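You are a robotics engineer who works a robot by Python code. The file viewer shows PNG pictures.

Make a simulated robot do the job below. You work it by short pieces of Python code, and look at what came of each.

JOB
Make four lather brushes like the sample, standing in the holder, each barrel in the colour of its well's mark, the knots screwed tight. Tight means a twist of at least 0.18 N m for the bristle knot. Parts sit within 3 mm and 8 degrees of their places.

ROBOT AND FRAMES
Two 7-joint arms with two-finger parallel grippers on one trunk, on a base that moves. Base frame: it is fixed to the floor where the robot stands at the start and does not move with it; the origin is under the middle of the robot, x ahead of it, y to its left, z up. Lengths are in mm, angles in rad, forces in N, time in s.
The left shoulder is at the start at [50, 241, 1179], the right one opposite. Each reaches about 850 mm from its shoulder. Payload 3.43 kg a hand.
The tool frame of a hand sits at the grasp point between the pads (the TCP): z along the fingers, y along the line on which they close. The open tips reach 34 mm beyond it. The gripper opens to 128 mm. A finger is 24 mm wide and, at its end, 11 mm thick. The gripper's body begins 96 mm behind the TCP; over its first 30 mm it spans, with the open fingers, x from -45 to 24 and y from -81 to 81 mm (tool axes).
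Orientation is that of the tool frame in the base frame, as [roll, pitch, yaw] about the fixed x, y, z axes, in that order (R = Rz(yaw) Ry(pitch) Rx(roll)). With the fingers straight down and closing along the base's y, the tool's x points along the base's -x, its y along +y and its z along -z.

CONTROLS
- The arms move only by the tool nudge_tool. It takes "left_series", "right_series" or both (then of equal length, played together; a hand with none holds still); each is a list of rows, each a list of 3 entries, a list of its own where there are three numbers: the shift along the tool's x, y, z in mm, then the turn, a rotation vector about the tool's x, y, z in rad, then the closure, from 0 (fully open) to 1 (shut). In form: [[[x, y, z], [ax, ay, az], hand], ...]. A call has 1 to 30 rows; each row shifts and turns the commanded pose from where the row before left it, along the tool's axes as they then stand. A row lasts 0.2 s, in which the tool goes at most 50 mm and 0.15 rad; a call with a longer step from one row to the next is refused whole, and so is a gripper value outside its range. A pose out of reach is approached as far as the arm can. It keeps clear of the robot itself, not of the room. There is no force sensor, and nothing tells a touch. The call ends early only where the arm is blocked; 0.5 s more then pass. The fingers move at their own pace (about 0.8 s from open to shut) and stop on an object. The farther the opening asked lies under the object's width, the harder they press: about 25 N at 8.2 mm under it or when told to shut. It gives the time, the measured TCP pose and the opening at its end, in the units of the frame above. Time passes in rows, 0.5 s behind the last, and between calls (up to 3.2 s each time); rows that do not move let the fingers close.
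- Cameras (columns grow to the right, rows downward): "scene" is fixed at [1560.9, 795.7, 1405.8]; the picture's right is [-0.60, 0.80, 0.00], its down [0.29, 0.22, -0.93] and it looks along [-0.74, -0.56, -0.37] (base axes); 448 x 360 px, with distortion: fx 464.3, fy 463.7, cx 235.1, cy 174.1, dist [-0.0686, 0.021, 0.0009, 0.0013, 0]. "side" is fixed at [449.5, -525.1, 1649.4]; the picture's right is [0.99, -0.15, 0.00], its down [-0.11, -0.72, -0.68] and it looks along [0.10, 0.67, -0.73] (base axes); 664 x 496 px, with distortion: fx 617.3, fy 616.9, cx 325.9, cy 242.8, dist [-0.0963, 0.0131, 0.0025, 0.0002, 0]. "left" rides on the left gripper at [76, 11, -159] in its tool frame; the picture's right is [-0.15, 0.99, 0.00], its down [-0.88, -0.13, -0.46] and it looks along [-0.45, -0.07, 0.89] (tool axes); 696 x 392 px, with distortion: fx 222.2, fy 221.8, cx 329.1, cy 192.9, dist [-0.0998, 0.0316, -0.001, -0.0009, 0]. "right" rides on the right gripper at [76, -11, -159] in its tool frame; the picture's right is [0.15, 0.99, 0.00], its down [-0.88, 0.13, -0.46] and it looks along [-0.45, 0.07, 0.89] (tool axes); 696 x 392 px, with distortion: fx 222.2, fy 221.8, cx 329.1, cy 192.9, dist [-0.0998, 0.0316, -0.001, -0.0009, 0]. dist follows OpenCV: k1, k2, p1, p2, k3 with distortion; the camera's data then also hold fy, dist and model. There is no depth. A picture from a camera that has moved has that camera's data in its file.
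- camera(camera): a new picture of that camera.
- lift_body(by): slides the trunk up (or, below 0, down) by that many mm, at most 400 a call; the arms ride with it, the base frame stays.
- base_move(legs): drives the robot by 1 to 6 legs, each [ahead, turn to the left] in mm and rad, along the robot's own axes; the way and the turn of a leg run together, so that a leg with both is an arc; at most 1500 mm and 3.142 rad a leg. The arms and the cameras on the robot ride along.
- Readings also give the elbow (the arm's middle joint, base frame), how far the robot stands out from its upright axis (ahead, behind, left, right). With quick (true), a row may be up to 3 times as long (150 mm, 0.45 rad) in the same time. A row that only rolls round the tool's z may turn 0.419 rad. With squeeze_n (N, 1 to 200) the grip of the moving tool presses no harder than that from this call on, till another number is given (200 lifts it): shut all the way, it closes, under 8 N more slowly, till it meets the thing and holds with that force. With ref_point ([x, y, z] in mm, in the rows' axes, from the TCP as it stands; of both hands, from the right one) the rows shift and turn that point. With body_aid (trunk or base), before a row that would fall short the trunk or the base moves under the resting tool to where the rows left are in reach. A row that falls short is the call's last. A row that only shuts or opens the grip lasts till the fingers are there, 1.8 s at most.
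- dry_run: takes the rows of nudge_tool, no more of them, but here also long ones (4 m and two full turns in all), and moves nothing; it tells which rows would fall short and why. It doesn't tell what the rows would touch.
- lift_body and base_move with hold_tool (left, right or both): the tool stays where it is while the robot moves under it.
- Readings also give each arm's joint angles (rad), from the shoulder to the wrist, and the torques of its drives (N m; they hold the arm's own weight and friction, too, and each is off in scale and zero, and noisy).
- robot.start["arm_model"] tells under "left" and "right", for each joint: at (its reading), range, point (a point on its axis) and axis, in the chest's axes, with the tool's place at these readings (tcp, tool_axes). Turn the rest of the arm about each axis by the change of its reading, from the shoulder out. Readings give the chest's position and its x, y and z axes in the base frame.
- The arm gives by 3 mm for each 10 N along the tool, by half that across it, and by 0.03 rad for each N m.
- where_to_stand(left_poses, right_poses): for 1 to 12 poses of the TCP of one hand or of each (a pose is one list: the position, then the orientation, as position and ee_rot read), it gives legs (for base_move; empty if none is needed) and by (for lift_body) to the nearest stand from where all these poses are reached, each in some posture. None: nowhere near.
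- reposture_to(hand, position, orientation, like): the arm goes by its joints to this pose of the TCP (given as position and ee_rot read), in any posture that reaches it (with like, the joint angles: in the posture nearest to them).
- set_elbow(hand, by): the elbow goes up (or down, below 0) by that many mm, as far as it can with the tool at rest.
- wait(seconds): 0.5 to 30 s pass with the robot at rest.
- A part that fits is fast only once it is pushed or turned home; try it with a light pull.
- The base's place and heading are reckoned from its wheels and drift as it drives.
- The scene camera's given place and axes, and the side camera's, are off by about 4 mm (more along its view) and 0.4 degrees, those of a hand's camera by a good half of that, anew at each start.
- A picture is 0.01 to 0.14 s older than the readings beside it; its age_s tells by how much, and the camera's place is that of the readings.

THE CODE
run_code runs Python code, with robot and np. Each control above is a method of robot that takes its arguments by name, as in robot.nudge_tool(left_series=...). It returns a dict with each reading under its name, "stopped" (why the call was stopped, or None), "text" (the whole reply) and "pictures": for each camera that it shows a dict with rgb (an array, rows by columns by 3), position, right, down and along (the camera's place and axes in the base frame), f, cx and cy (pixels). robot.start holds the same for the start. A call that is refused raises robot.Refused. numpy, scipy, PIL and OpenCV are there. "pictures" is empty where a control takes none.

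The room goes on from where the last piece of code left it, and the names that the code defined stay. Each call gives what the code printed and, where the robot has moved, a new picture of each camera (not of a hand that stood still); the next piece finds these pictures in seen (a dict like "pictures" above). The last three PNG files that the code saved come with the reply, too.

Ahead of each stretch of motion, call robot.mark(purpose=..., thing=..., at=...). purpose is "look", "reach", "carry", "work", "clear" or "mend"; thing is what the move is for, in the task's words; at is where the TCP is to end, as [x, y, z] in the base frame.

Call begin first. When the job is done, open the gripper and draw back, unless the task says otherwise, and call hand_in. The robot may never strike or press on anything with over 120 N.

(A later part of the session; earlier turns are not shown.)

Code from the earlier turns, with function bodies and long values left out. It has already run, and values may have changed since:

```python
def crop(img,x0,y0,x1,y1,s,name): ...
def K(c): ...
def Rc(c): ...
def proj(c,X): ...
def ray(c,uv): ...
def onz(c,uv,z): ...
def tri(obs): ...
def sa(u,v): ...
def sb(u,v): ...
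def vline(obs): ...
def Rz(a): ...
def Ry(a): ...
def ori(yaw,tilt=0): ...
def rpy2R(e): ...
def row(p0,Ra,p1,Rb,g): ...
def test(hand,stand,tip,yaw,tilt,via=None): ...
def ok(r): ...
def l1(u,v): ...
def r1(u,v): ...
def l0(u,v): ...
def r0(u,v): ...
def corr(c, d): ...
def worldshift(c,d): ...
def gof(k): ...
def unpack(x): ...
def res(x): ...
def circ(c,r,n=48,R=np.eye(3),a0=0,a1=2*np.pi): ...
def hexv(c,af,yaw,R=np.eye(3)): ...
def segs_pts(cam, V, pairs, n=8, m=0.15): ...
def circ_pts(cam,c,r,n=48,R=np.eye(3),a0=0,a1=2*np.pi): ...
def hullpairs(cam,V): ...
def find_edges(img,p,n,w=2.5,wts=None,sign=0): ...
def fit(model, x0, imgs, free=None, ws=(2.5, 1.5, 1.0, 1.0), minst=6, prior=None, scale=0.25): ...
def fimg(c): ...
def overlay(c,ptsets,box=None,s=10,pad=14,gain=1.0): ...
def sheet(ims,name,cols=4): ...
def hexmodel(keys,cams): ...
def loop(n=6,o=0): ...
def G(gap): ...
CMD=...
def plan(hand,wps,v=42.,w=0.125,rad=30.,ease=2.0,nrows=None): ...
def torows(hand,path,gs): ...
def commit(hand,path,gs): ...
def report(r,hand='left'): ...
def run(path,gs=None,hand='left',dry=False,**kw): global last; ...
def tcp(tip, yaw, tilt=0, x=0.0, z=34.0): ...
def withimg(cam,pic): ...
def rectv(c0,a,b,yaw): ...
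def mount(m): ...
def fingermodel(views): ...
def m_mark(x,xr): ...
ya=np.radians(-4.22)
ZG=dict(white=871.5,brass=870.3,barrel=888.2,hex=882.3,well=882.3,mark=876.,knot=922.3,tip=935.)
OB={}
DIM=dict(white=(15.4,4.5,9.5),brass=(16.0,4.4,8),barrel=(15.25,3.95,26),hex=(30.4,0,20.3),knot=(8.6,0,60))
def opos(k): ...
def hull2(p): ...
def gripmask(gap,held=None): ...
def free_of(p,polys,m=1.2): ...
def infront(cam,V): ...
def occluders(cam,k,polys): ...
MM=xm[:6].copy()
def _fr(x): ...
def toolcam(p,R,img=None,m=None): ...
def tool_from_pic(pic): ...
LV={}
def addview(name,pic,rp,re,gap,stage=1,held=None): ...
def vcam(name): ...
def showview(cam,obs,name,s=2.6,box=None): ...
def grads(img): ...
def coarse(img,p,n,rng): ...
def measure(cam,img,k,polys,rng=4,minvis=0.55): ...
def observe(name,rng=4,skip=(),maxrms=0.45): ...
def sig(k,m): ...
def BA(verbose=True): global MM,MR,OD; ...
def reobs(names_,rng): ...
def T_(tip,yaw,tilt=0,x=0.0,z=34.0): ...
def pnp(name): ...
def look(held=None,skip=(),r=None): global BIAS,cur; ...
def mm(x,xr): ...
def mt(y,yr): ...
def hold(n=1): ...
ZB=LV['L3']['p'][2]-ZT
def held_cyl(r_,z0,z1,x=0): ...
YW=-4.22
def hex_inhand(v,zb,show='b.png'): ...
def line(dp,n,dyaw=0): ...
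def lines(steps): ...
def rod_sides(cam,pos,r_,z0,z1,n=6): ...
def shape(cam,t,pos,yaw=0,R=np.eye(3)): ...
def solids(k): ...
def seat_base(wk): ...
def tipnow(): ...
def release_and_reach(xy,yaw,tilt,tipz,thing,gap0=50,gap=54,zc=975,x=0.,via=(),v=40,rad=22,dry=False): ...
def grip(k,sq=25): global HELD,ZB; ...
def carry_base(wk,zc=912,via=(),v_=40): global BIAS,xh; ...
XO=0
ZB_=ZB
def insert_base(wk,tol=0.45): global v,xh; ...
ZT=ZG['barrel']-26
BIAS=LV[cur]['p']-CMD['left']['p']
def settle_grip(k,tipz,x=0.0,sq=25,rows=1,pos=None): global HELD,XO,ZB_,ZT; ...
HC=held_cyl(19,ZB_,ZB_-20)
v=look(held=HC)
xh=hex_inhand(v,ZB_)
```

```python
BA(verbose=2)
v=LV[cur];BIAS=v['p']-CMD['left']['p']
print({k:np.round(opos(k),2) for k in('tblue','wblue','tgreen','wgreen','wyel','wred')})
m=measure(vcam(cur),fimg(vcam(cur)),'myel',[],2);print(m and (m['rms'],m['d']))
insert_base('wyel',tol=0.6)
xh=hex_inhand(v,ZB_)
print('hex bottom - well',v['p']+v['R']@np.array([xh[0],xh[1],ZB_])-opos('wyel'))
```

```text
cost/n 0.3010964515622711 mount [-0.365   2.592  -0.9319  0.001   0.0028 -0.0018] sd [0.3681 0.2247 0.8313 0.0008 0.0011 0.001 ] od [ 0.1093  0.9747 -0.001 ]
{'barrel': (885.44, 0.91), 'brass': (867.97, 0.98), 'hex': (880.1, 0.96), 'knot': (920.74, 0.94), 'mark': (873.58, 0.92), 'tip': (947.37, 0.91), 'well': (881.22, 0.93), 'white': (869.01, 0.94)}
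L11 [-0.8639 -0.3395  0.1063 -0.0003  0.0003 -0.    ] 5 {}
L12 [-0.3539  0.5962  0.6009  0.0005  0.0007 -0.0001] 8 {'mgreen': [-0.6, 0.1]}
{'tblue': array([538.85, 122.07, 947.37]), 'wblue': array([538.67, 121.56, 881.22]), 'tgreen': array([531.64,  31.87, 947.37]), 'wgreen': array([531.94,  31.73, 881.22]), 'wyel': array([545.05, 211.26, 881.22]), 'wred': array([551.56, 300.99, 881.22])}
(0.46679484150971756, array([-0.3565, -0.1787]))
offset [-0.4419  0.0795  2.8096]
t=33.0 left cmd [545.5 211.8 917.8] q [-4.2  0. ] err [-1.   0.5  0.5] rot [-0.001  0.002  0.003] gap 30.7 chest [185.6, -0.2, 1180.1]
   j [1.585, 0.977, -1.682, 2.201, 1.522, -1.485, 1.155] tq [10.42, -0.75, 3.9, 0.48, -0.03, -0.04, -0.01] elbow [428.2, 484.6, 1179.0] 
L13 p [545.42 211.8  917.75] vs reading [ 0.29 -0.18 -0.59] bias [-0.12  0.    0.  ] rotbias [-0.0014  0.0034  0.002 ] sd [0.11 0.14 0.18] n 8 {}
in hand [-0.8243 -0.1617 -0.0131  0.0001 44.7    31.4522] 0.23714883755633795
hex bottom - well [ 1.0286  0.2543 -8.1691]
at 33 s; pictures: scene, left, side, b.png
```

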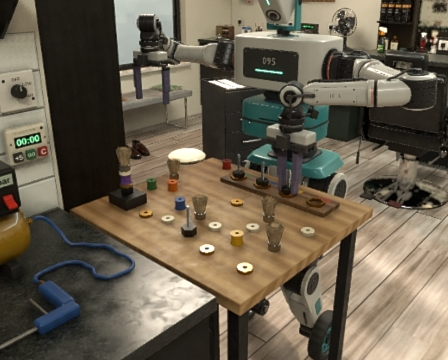

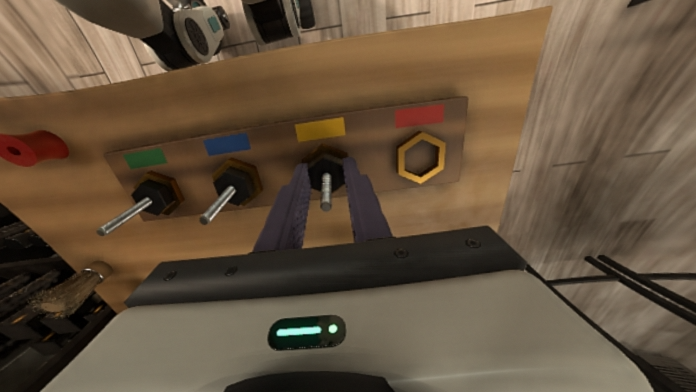

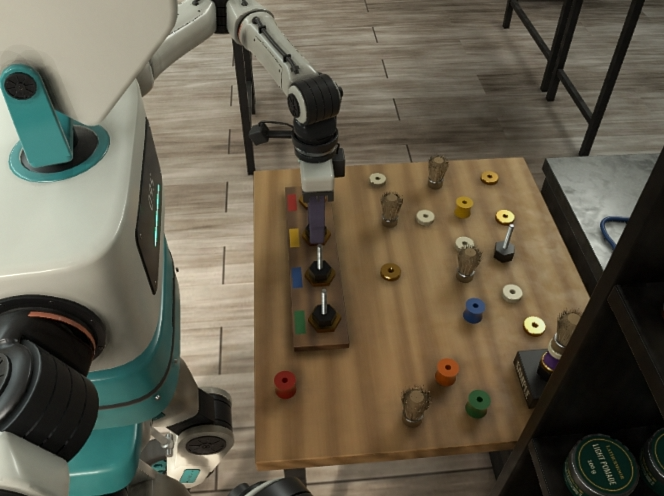

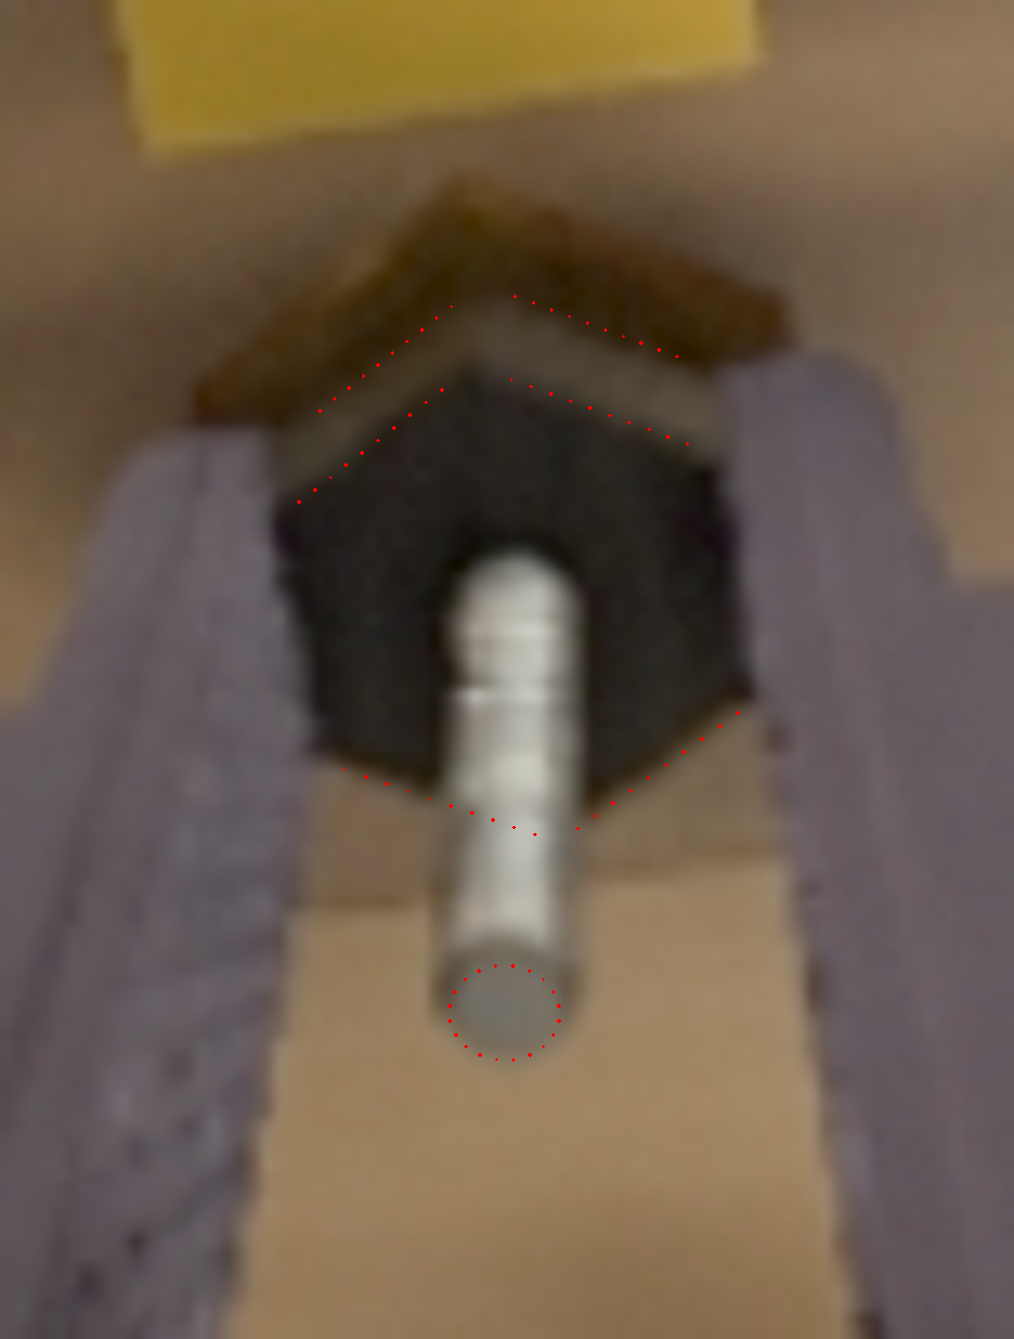

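```python
seat_base('wyel')
def observe(name,rng=4,skip=(),maxrms=0.55):
    v=LV[name];cam=vcam(name);img=fimg(cam);polys=gripmask(v['gap'],v['held']);v['obs']={}
    for k,o in OB.items():
        if not o['on'] or k in skip: continue
        m=measure(cam,img,k,polys,rng)
        if m and m['rms']<maxrms: v['obs'][k]=m
BIAS=np.array([-1.,-0.5,1.0])
r=release_and_reach(OB['hex1']['xy'],12.3,11,ZT+12.5,'handle base for the red well',gap0=54)
v=look()
print(v['R'].T@(opos('hex1')-v['p']))
showview(vcam(cur),v['obs'],'a.png')
```

```text
t=34.0 left cmd [545.5 211.8 917.8] q [-4.2  0. ] err [-1.1  0.5  0.4] rot [-0.001  0.002  0.003] gap 54.0 chest [185.6, -0.2, 1180.1]
   j [1.583, 0.977, -1.681, 2.201, 1.522, -1.485, 1.155] tq [11.14, -0.1, 4.5, 0.41, 0.02, -0.05, -0.01] elbow [428.2, 484.6, 1179.0] 
t=37.5 left cmd [853.3 127.9 904.3] q [12.3 11. ] err [-0.1  2.3  0.1] rot [-0.002 -0.003  0.   ] gap 54.0 chest [187.0, 1.0, 1178.4]
   j [1.529, 0.136, -1.662, 0.703, 1.478, -1.339, 0.806] tq [17.92, -0.73, 2.97, -0.48, -0.14, 0.17, -0.06] elbow [542.8, 263.9, 1161.6] 
L14 p [852.87 128.09 904.54] vs reading [-1.02 -0.36 -0.31] bias [-0.41  0.19  0.29] rotbias [-0.0007 -0.0042  0.0016] sd [0.08 0.11 0.14] n 10 {'brass4': [-0.55, -0.78], 'knot1': [0.72, -0.42], 'knot3': [-1.27, -0.74], 'hex1': [-0.51, 0.74]}
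[-0.8929 -0.5153 25.0919]
at 37 s; pictures: scene, left, side, a.png
```

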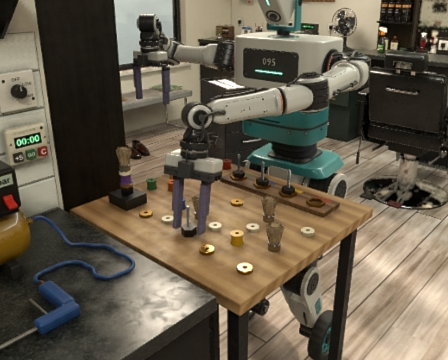

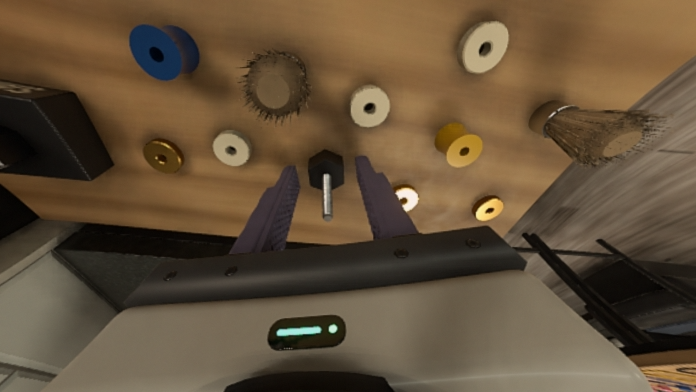

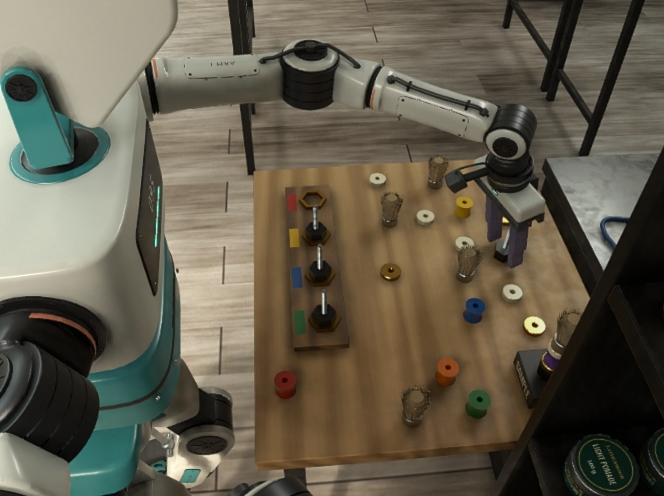

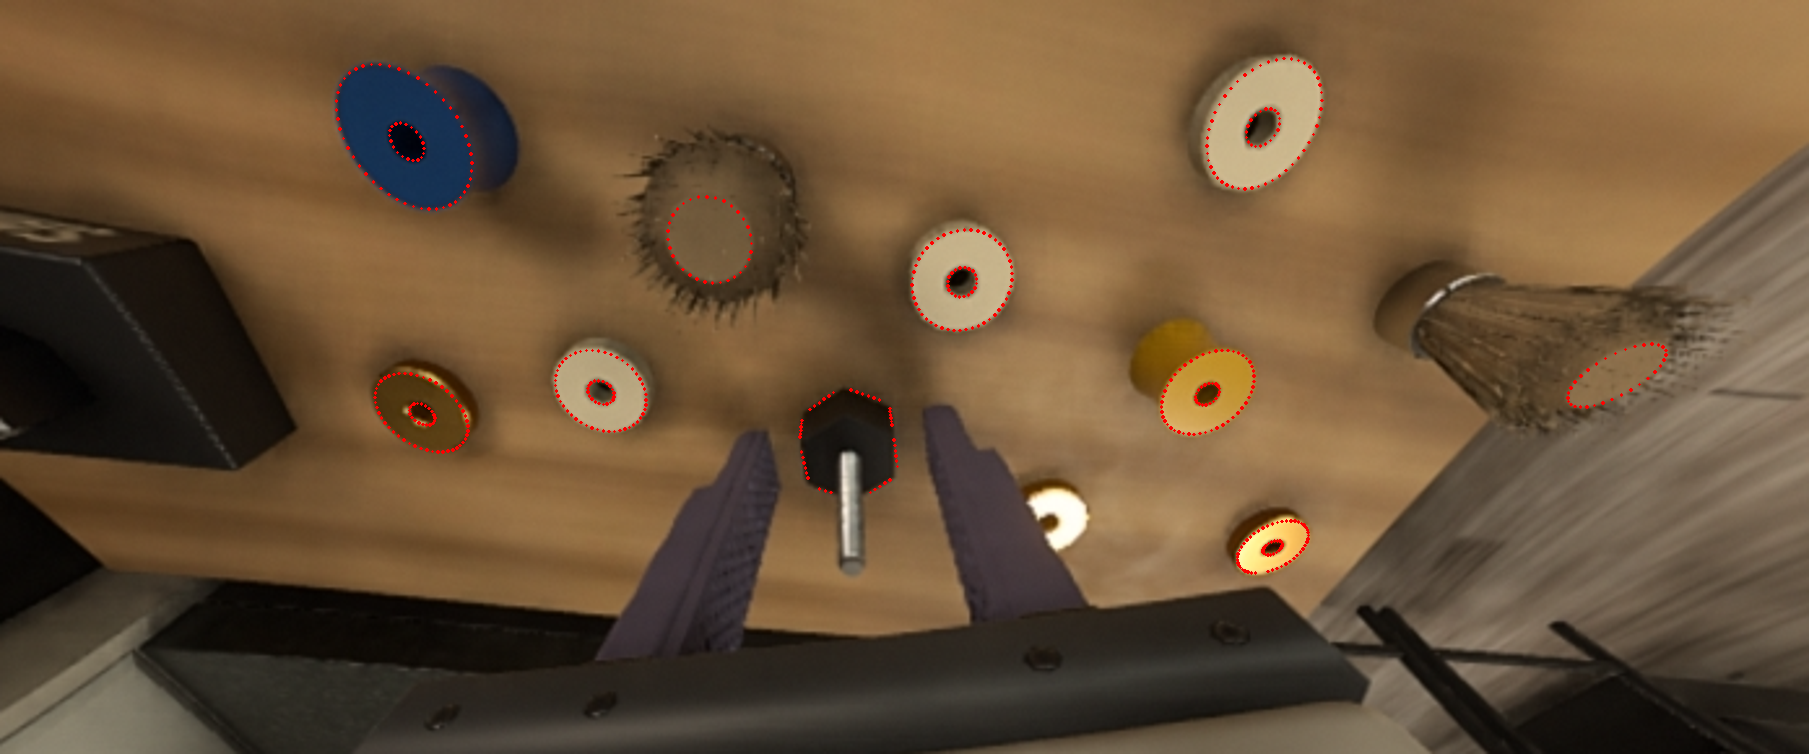

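```python
BA(verbose=1);BIAS=LV[cur]['p']-CMD['left']['p']
def hex_inhand(v,zb,show='b.png'):
    c=mount(MM);c['rgb']=v['rgb'];img=fimg(c);polys=gripmask(v['gap']);t=np.radians(CMD['left']['q'][1])
    def geo(x):
        R=Ry(x[3])@Rz(x[2]);b=np.array([x[0],x[1],x[4]])
        return np.vstack([hexv(b,x[5],0,R),hexv(b-R[:,2]*19.3,x[5],0,R)]),b-R[:,2]*73.7,R
    def m(x,xr):
        V,tip,R=geo(x);out=[]
        p,n=segs_pts(c,V,[(5,0),(0,1)],10,0.15);out.append(('i',p,n,dict(mask=free_of(p,polys),w=0.5)))
        p,n=segs_pts(c,V,[(11,6),(6,7)],10,0.15);out.append(('i',p,n,dict(mask=free_of(p,polys))))
        p,n=segs_pts(c,V,[(8,9),(9,10)],10,0.1);rodp=[hull2(proj(c,np.vstack([circ(tip,4,8),circ(V[6:].mean(0),4,8)])))];out.append(('i',p,n,dict(mask=free_of(p,polys+rodp))))
        p,n=circ_pts(c,tip,2.9,20,R);out.append(('i',p,n,{}))
        return out
    x,inf=fit(m,[XO,0,0,t,zb,31.6],{'i':img},free=[0,1,2,3,5],ws=(1.5,1,1),minst=3,prior=lambda x:np.array([x[2]/0.02,(x[5]-31.6)/0.5,(x[3]-t)/0.02])*0.25)
    if show: overlay(c,[(p,'red') for k,p,n,o in inf['M']],s=10,pad=22,gain=1.6).save(show)
    print('in hand',x,inf['rms']);return x
settle_grip('hex1',ZT+11.6)
carry_base('wred',zc=945)
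HC=held_cyl(19,ZB_,ZB_-20)
v=look(held=HC)
xh=hex_inhand(v,ZB_)
print('hex bottom - well',v['p']+v['R']@np.array([xh[0],xh[1],ZB_])-opos('wred'))
showview(vcam(cur),v['obs'],'a.png')
```

```text
cost/n 0.3089793029280954 mount [-0.2247  2.4805 -1.2759  0.0003  0.0027 -0.002 ] sd [0.3389 0.2039 0.7976 0.0007 0.001  0.0009] od [ 0.0513  0.8974 -0.0008]
{'barrel': (885.67, 0.88), 'brass': (868.31, 0.93), 'hex': (880.26, 0.93), 'knot': (920.81, 0.88), 'mark': (873.92, 0.89), 'tip': (947.75, 0.86), 'well': (881.54, 0.9), 'white': (869.37, 0.9)}
L14 [-0.6773 -0.18   -0.215   0.0003 -0.0001  0.0006] 10 {}
settle [-1.4586 -0.3077 -0.3026]
t=38.3 left cmd [851.8 127.6 903.9] q [12.3 11. ] err [-0.   0.1  0.6] rot [-0.002 -0.003 -0.001] gap 31.1 chest [187.0, 1.0, 1178.4]
   j [1.529, 0.14, -1.662, 0.716, 1.477, -1.339, 0.815] tq [18.35, -0.62, 2.99, -0.29, -0.16, 0.11, 0.01] elbow [545.2, 260.6, 1166.3] 
underside in tool [ 2.1982  0.0197 45.0865]
15 every row is in reach
t=41.7 left cmd [545.3 302.4 928.4] q [-4.2 11. ] err [ 0.3  0.  -1.3] rot [ 0.001 -0.     0.003] gap 31.1 chest [184.8, 1.0, 1180.7]
   j [1.593, 1.377, -1.684, 2.344, 1.36, -1.386, 0.92] tq [8.22, -0.05, 4.36, 0.26, -0.16, 0.12, -0.01] elbow [315.3, 540.4, 1180.0] 
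L15 p [546.27 302.69 928.22] vs reading [ 0.56 -0.18 -0.02] bias [ 1.01  0.32 -0.2 ] rotbias [-0.0002  0.0008  0.0046] sd [0.14 0.16 0.23] n 11 {'brass3': [0.59, 1.42], 'knot4': [-1.06, -0.37], 'myel': [0.75, 0.04]}
in hand [ 1.2005 -0.1436  0.0003  0.1996 45.0865 32.1309] 0.09542458206401798
hex bottom - well [2.1445 0.7318 2.1881]
at 42 s; pictures: scene, left, side, b.png, a.png
```

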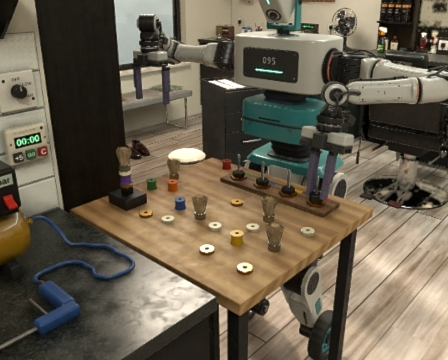

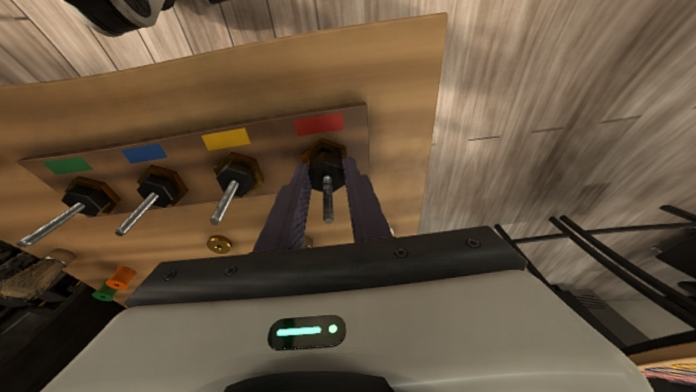

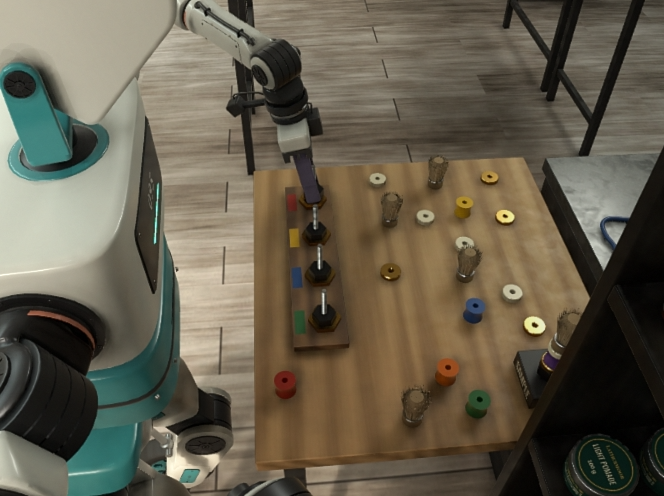

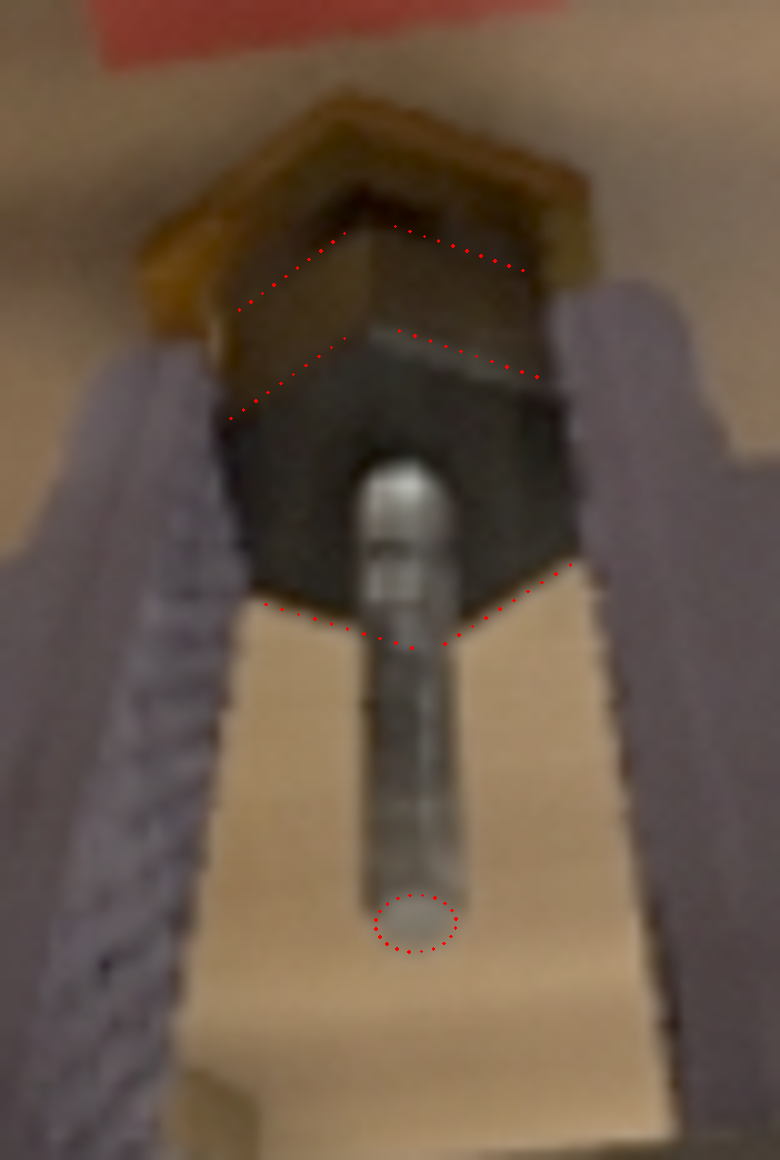

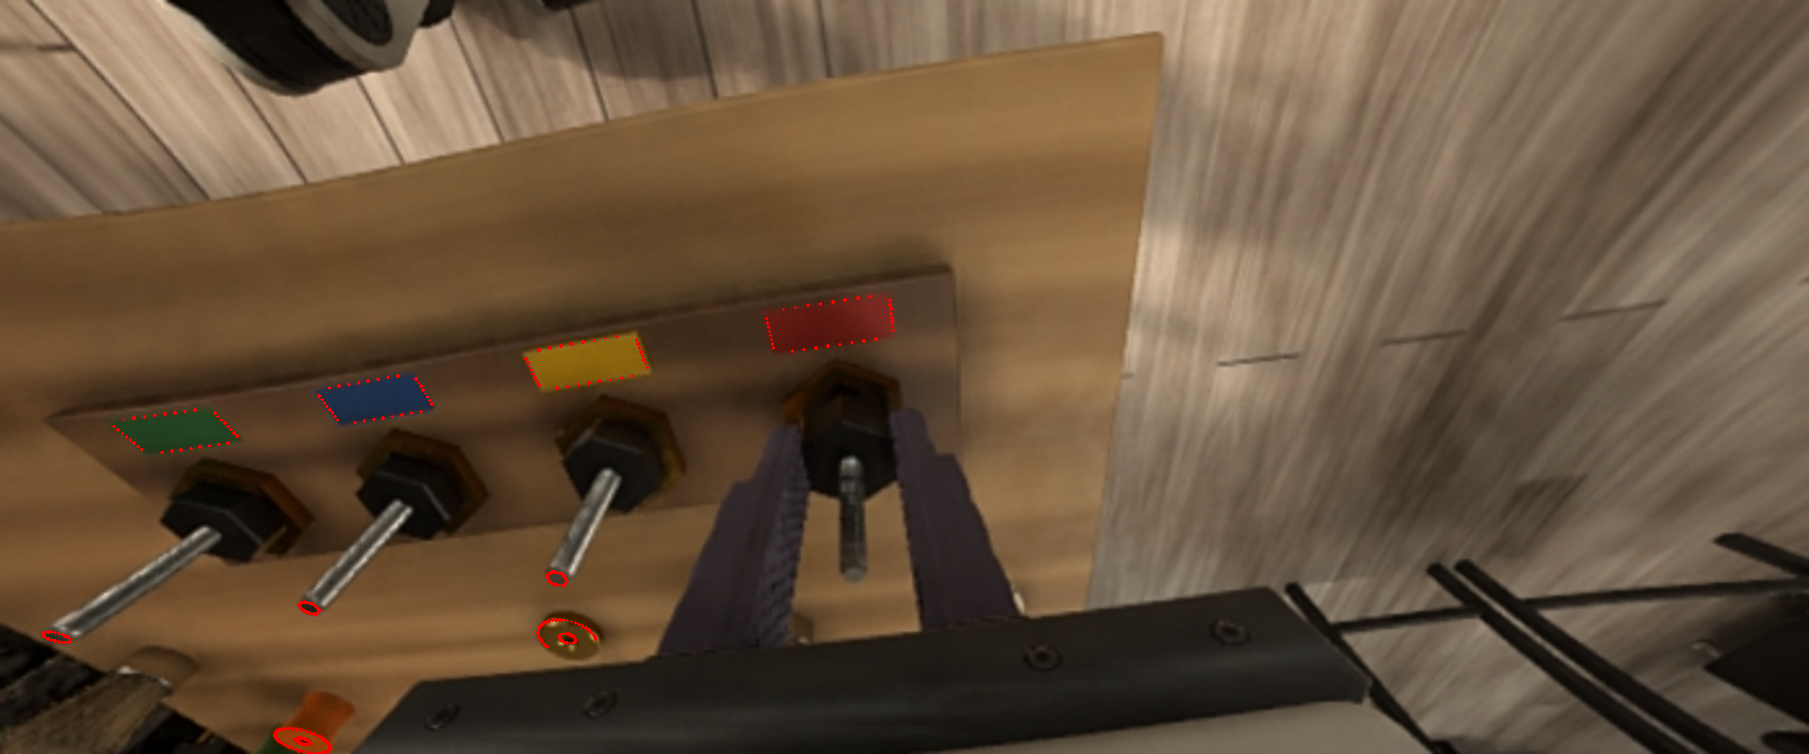

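```python
BA(verbose=1);BIAS=LV[cur]['p']-CMD['left']['p']
xh=hex_inhand(LV[cur],ZB_,None)
insert_base('wred',tol=0.45)
xh2=hex_inhand(v,ZB_)
print('hex bottom - well',v['p']+v['R']@np.array([xh[0],xh[1],ZB_])-opos('wred'))
```

```text
cost/n 0.32510247540190274 mount [-0.297   2.4061 -1.1856  0.0001  0.0029 -0.0022] sd [0.3205 0.1923 0.7731 0.0007 0.0009 0.0009] od [ 0.0174  0.8225 -0.0007]
{'barrel': (885.55, 0.83), 'brass': (868.13, 0.88), 'hex': (880.12, 0.9), 'knot': (920.62, 0.84), 'mark': (873.78, 0.84), 'tip': (947.71, 0.82), 'well': (881.4, 0.85), 'white': (869.23, 0.86)}
L15 [ 0.4136 -0.0947 -0.0399 -0.0002  0.0004  0.0004] 11 {'brass3': [0.5, 1.4], 'knot4': [-0.9, -0.4], 'myel': [0.6, 0.1]}
in hand [ 1.1958 -0.1618  0.001   0.1989 45.0865 32.1073] 0.1032734161243411
offset [2.0238 0.7193 2.2985]
t=42.3 left cmd [543.7 301.8 927.5] q [-4.2 11. ] err [ 1.3  0.8 -0.1] rot [-0.002  0.     0.003] gap 31.1 chest [184.9, 1.0, 1180.7]
   j [1.592, 1.377, -1.686, 2.349, 1.354, -1.382, 0.927] tq [7.69, -0.41, 4.1, 0.77, -0.25, 0.11, 0.03] elbow [315.3, 540.4, 1180.0] 
L16 p [545.23 301.79 927.09] vs reading [ 0.1  -0.16 -0.51] bias [ 1.49 -0.03 -0.43] rotbias [-0.0006  0.0003  0.005 ] sd [0.15 0.16 0.22] n 9 {'knot4': [0.9, -0.23]}
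offset [ 1.1468 -0.2645  1.1947]
t=42.7 left cmd [542.9 302.  927.5] q [-4.2 11. ] err [ 0.8 -0.5  0.6] rot [-0.002  0.001  0.006] gap 31.1 chest [184.8, 0.9, 1180.7]
   j [1.592, 1.382, -1.684, 2.354, 1.356, -1.386, 0.927] tq [8.42, -0.04, 4.39, 0.37, -0.14, 0.08, -0.01] elbow [315.5, 540.8, 1181.3] 
L17 p [543.58 301.99 927.65] vs reading [ 0.26  0.08 -0.08] bias [ 0.7  -0.03  0.13] rotbias [-0.0008  0.0002  0.0055] sd [0.14 0.15 0.22] n 11 {'brass3': [0.59, 1.48], 'knot4': [0.83, -0.01]}
offset [-0.4951 -0.0708  1.758 ]
t=43.8 left cmd [543.2 302.1 918.2] q [-4.2 11. ] err [ 0.9 -0.9  1.9] rot [-0.001  0.001  0.003] gap 31.1 chest [184.9, 1.0, 1180.7]
   j [1.573, 1.379, -1.695, 2.349, 1.332, -1.367, 0.93] tq [7.73, 0.2, 4.08, 0.86, -0.29, 0.18, 0.05] elbow [315.9, 541.2, 1176.4] 
L18 p [544.23 302.39 920.05] vs reading [0.28 0.87 0.04] bias [1.01 0.31 1.89] rotbias [-0.0012  0.0017  0.0036] sd [0.14 0.16 0.25] n 10 {'tgreen': [0.59, 1.73], 'tyel': [-0.4, 1.29]}
in hand [ 1.2871 -0.1078 -0.0017  0.2005 45.0865 32.206 ] 0.09916535947131273
hex bottom - well [ 0.0887  0.2933 -5.8538]
at 44 s; pictures: scene, left, side, b.png
```

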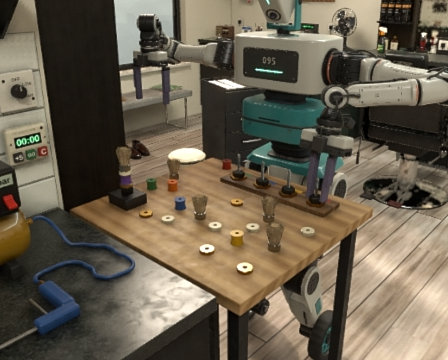

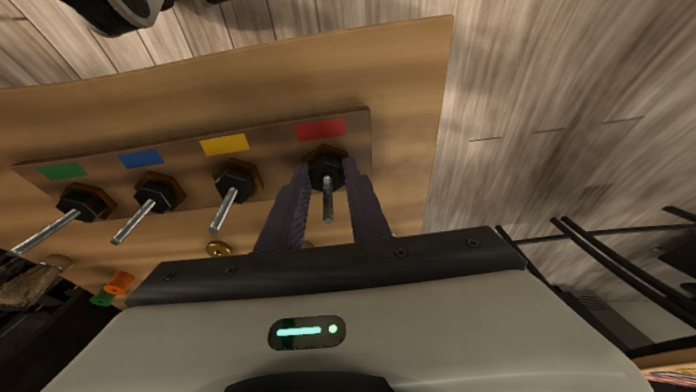

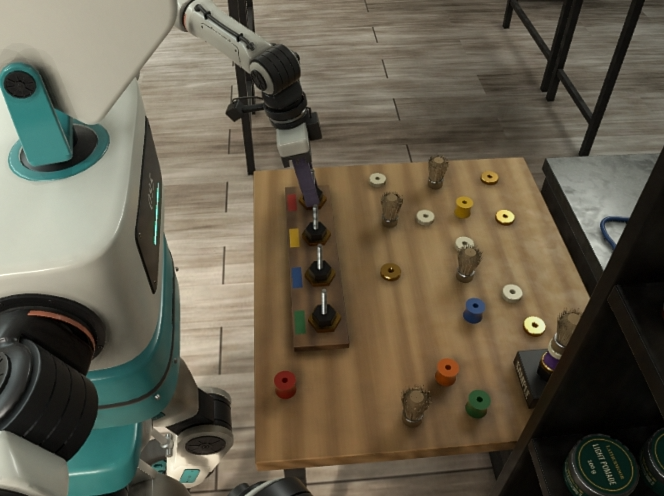

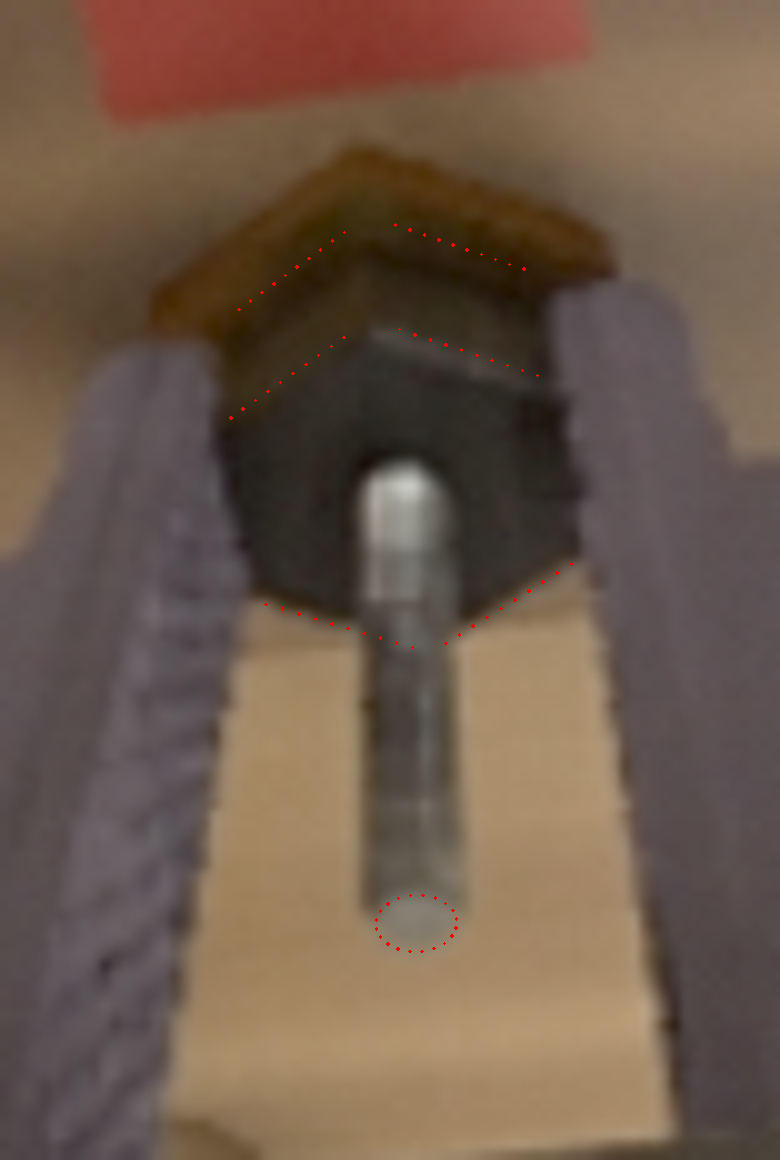

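```python
vs=['L1','L2','L3','L4','L7','L8','L11','L12','L14','L15'];cc={k:vcam(k) for k in vs};ii={k:fimg(c) for k,c in cc.items()}
def tabV(x): return np.array([[0,0,0],[0,x[3],0],[x[4],x[3],0],[x[4],0,0]])@Rz(x[2]).T+[x[0],x[1],x[5]]
x0=[408,-173,ya,594,545,859.5]
def mtab(x,xr):
    out=[]
    for k in vs:
        c=cc[k];Vr=tabV(xr);V=tabV(x)
        for i,j in[(0,1),(1,2),(2,3),(3,0)]:
            t=np.linspace(.03,.97,50)[:,None];Q=Vr[i]+(Vr[j]-Vr[i])*t;Xc=(Q-c['position'])@Rc(c).T
            m=(Xc[:,2]>50)&(np.hypot(Xc[:,0],Xc[:,1])<1.7*Xc[:,2])
            # only edges seen from inside the table (silhouette edges)
            cp=Rz(xr[2]).T@(c['position']-Vr[0])
            if (i==0 and cp[0]<5) or (i==3 and cp[1]<5): continue
            if m.sum()<3: continue
            key=(k,i,round(xr[5],6),round(xr[0],6))
            if key not in _mc:
                p=proj(c,Q[m]);_mc[key]=(p[:,0]>4)&(p[:,0]<692)&(p[:,1]>4)&(p[:,1]<388)&free_of(p,gripmask(LV[k]['gap']),3)
            Q=(V[i]+(V[j]-V[i])*t)[m][_mc[key]]
            if len(Q)<3: continue
            p=proj(c,Q);q=proj(c,Q+(V[j]-V[i])*1e-4);tt=q-p;tt/=np.linalg.norm(tt,axis=1,keepdims=True);out.append((k,p,np.c_[tt[:,1],-tt[:,0]],{}))
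    return out
_mc={}
xt,inf=fit(mtab,x0,ii,ws=(4,2.5,1.5,1));print(xt,np.degrees(xt[2]),inf['rms'],inf['n']);print(ZG)
ims=[]
for vw,k in[('L2','brass3'),('L3','brass3'),('L7','brass3'),('L11','brass3'),('L14','brass4'),('L14','white3'),('L14','white2'),('L14','white4')]:
    c=vcam(vw);p=opos(k);t=OB[k]['t']
    ims.append(overlay(c,[(proj(c,circ(p,DIM[t][0],24)),'red'),(proj(c,circ([p[0],p[1],xt[5]],DIM[t][0]+0.7,24)),'cyan'),(proj(c,circ(p,DIM[t][1],12)),'red')],s=8,pad=4,gain=1.3))
sheet(ims,'a.png',4)
```

```text
[ 406.8947 -174.8341   -0.0725  599.6445  549.0091  858.4791] -4.1532641911883825 0.21934017540724765 578
{'white': 869.2306400778235, 'brass': 868.1348940155481, 'barrel': 885.5487188543494, 'hex': 880.1183517014864, 'well': 881.4039468886189, 'mark': 873.776117100069, 'knot': 920.6246721316945, 'tip': 947.7073641056639}
at 44 s; pictures: none, as the robot has not moved
```

View /workdir/runs/start0/a.png

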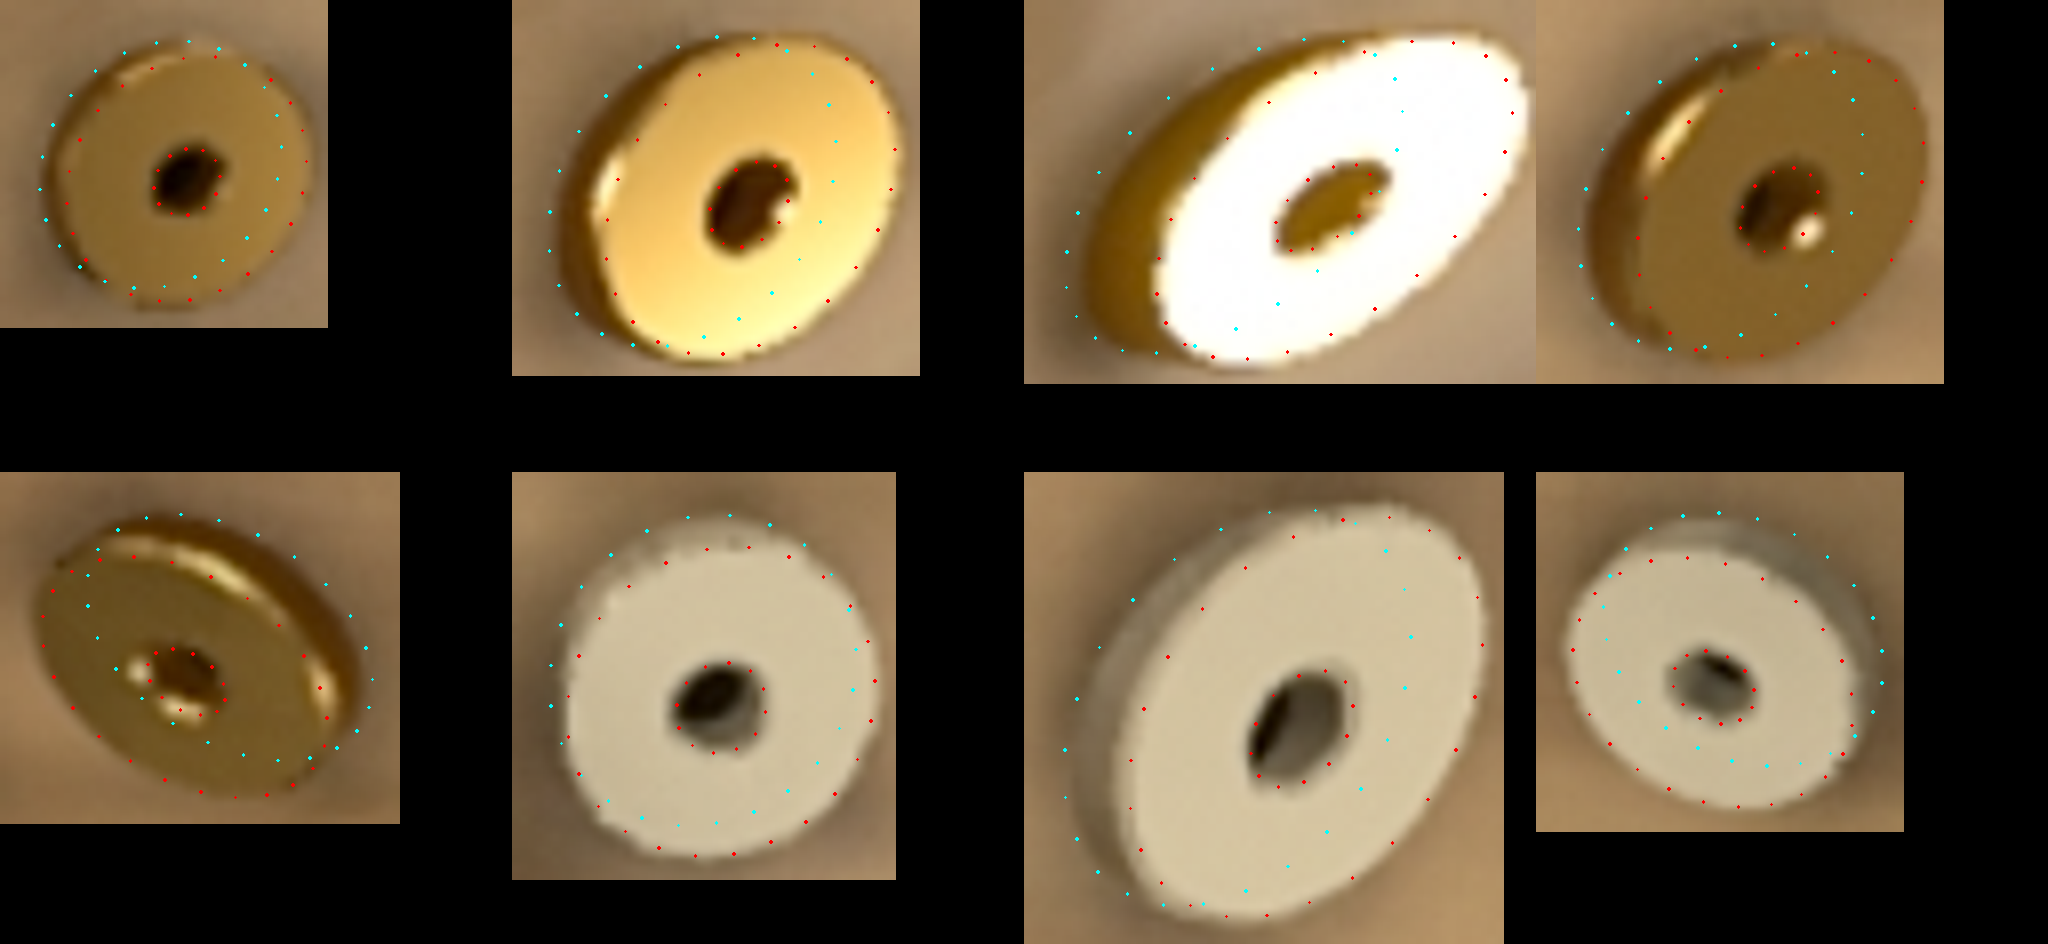

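```python
def lathe_sil(cam,pos,R,prof,n=48,ang=None):
    # prof: (r,dz) with dz along R[:,2] from pos
    p=proj(cam,np.vstack([circ(pos+R[:,2]*dz,r_,180,R) for r_,dz in prof]))
    a=np.linspace(0,2*np.pi,n,endpoint=False) if ang is None else ang;nn=np.c_[np.cos(a),np.sin(a)]
    return p[(p@nn.T).argmax(0)],nn
def ringprof(R_,c_,h,sg=-1): return [(R_-c_,0),(R_,sg*c_),(R_,sg*(h-c_)),(R_-c_,sg*h)]
for typ,lst,x0 in[('brass',[('L2','brass3'),('L3','brass3'),('L7','brass3'),('L11','brass3'),('L14','brass4'),('L2','brass2'),('L14','brass1')],[17,1,8,0]),('white',[('L14','white3'),('L14','white2'),('L14','white4'),('L2','white2'),('L11','white2'),('L3','white3'),('L8','white1')],[16.2,1,9.7,0])]:
    cs={a:vcam(a) for a,b in lst};ii={a:fimg(c) for a,c in cs.items()}
    def mr(x,xr): return [(a,*lathe_sil(cs[a],opos(b)+[0,0,x[3]],np.eye(3),ringprof(*x[:3])),{}) for a,b in lst]
    x,inf=fit(mr,x0,ii,ws=(1.5,1,1),free=[0,2,3],minst=3);print(typ,x,'top',ZG[typ]+x[3],'bottom',ZG[typ]+x[3]-x[2],inf['rms'])
def mintilt(k,yaw,x=6,z=(862,975)):
    for t in range(0,26,2):
        X_=OB[k]['xy'];d=np.hypot(X_[0]-236,X_[1]-242)+x
        if d-270*np.sin(np.radians(t))>615: continue
        c=CMD['left'];p1=T_([*X_,z[1]],yaw,t,x)[0];p2=T_([*X_,z[0]],yaw,t,x)[0];Rn=ori(yaw,t)
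        if ok(robot.dry_run(left_series=[row(c['p'],c['R'],p1,Rn,.5),row(p1,Rn,p2,Rn,.5)])): return t
for k,yw in[('brass1',7),('brass2',-3),('brass4',-23),('white4',-18),('green',-60),('yellow',0)]: print(k,mintilt(k,yw))
```

```text
brass [17.0899  1.      8.8434  0.2447] top 868.3795947283951 bottom 859.5362317479996 0.3036036679928394
white [15.8691  1.     10.9329  0.4508] top 869.6813923610707 bottom 858.7485067650123 0.1806840145331278
brass1 16
brass2 12
brass4 16
white4 8
green 10
yellow 0
at 44 s; pictures: scene, side
```

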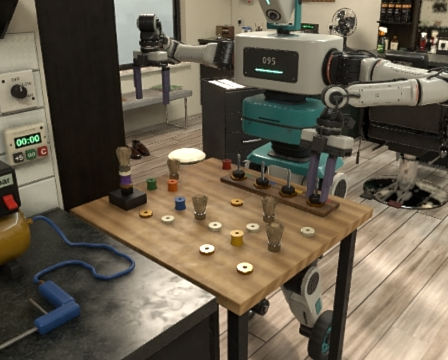

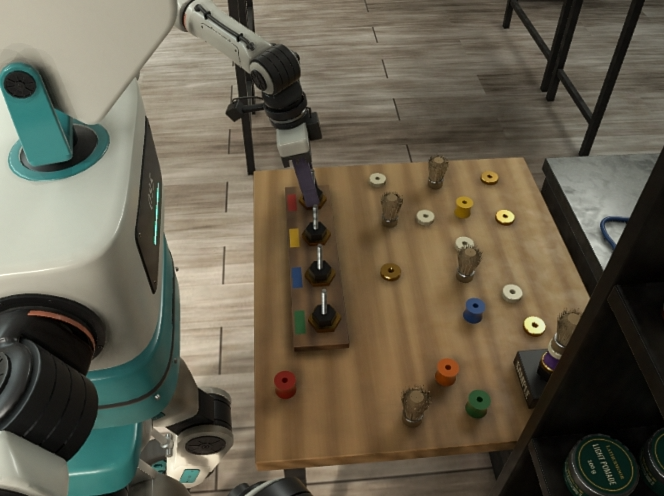

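```python
ZT=859.5
PROF=dict(brass=ringprof(17.05,1,8.6),white=ringprof(15.95,1,10.2))
robot.mark(purpose='carry',thing='handle base into the red well',at=[544.2,302.4,918.5])
run(lines([((0,0,-1.3),1)]))
seat_base('wred')
BIAS=np.array([-0.4,0.2,0.3])
r=release_and_reach(OB['brass2']['xy'],-3,13.5,ZT+13,'brass ring for the yellow brush',gap0=54,gap=56,x=6,zc=972)
v=look()
print(v['R'].T@(opos('brass2')-v['p']))
showview(vcam(cur),v['obs'],'a.png')
```

```text
t=44.3 left cmd [543.2 302.1 916.9] q [-4.2 11. ] err [ 0.8 -0.8  1.3] rot [-0.003 -0.003  0.004] gap 31.1 chest [184.9, 0.8, 1180.7]
   j [1.567, 1.384, -1.696, 2.354, 1.323, -1.36, 0.93] tq [6.72, 0.55, 3.31, 0.73, 0.03, -0.26, 0.05] elbow [312.4, 541.7, 1176.7] 
t=45.0 left cmd [543.2 302.1 916.9] q [-4.2 11. ] err [-0.8  0.2  0.8] rot [-0.004 -0.003 -0.006] gap 53.9 chest [184.8, 0.9, 1180.7]
   j [1.566, 1.388, -1.698, 2.356, 1.321, -1.356, 0.92] tq [7.66, 0.24, 4.26, 0.68, -0.16, 0.06, -0.05] elbow [311.9, 541.5, 1177.1] 
t=48.7 left cmd [891.3 214.3 906.7] q [-3.  13.5] err [ 1.3  0.2 -0.8] rot [-0.002  0.003 -0.003] gap 56.0 chest [185.3, 1.3, 1179.1]
   j [1.508, 0.185, -1.607, 0.45, 1.538, -1.265, 0.223] tq [18.56, 0.24, 1.73, 0.33, -0.13, 0.34, 0.03] elbow [544.8, 279.5, 1159.4] 
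L19 p [892.06 214.79 906.97] vs reading [-0.26 -0.12  0.22] bias [0.73 0.46 0.31] rotbias [-0.0013  0.0027 -0.001 ] sd [0.11 0.14 0.23] n 5 {'brass4': [1.15, 0.13]}
[ 8.0016 -0.2592 38.0123]
at 49 s; pictures: scene, left, side, a.png
```

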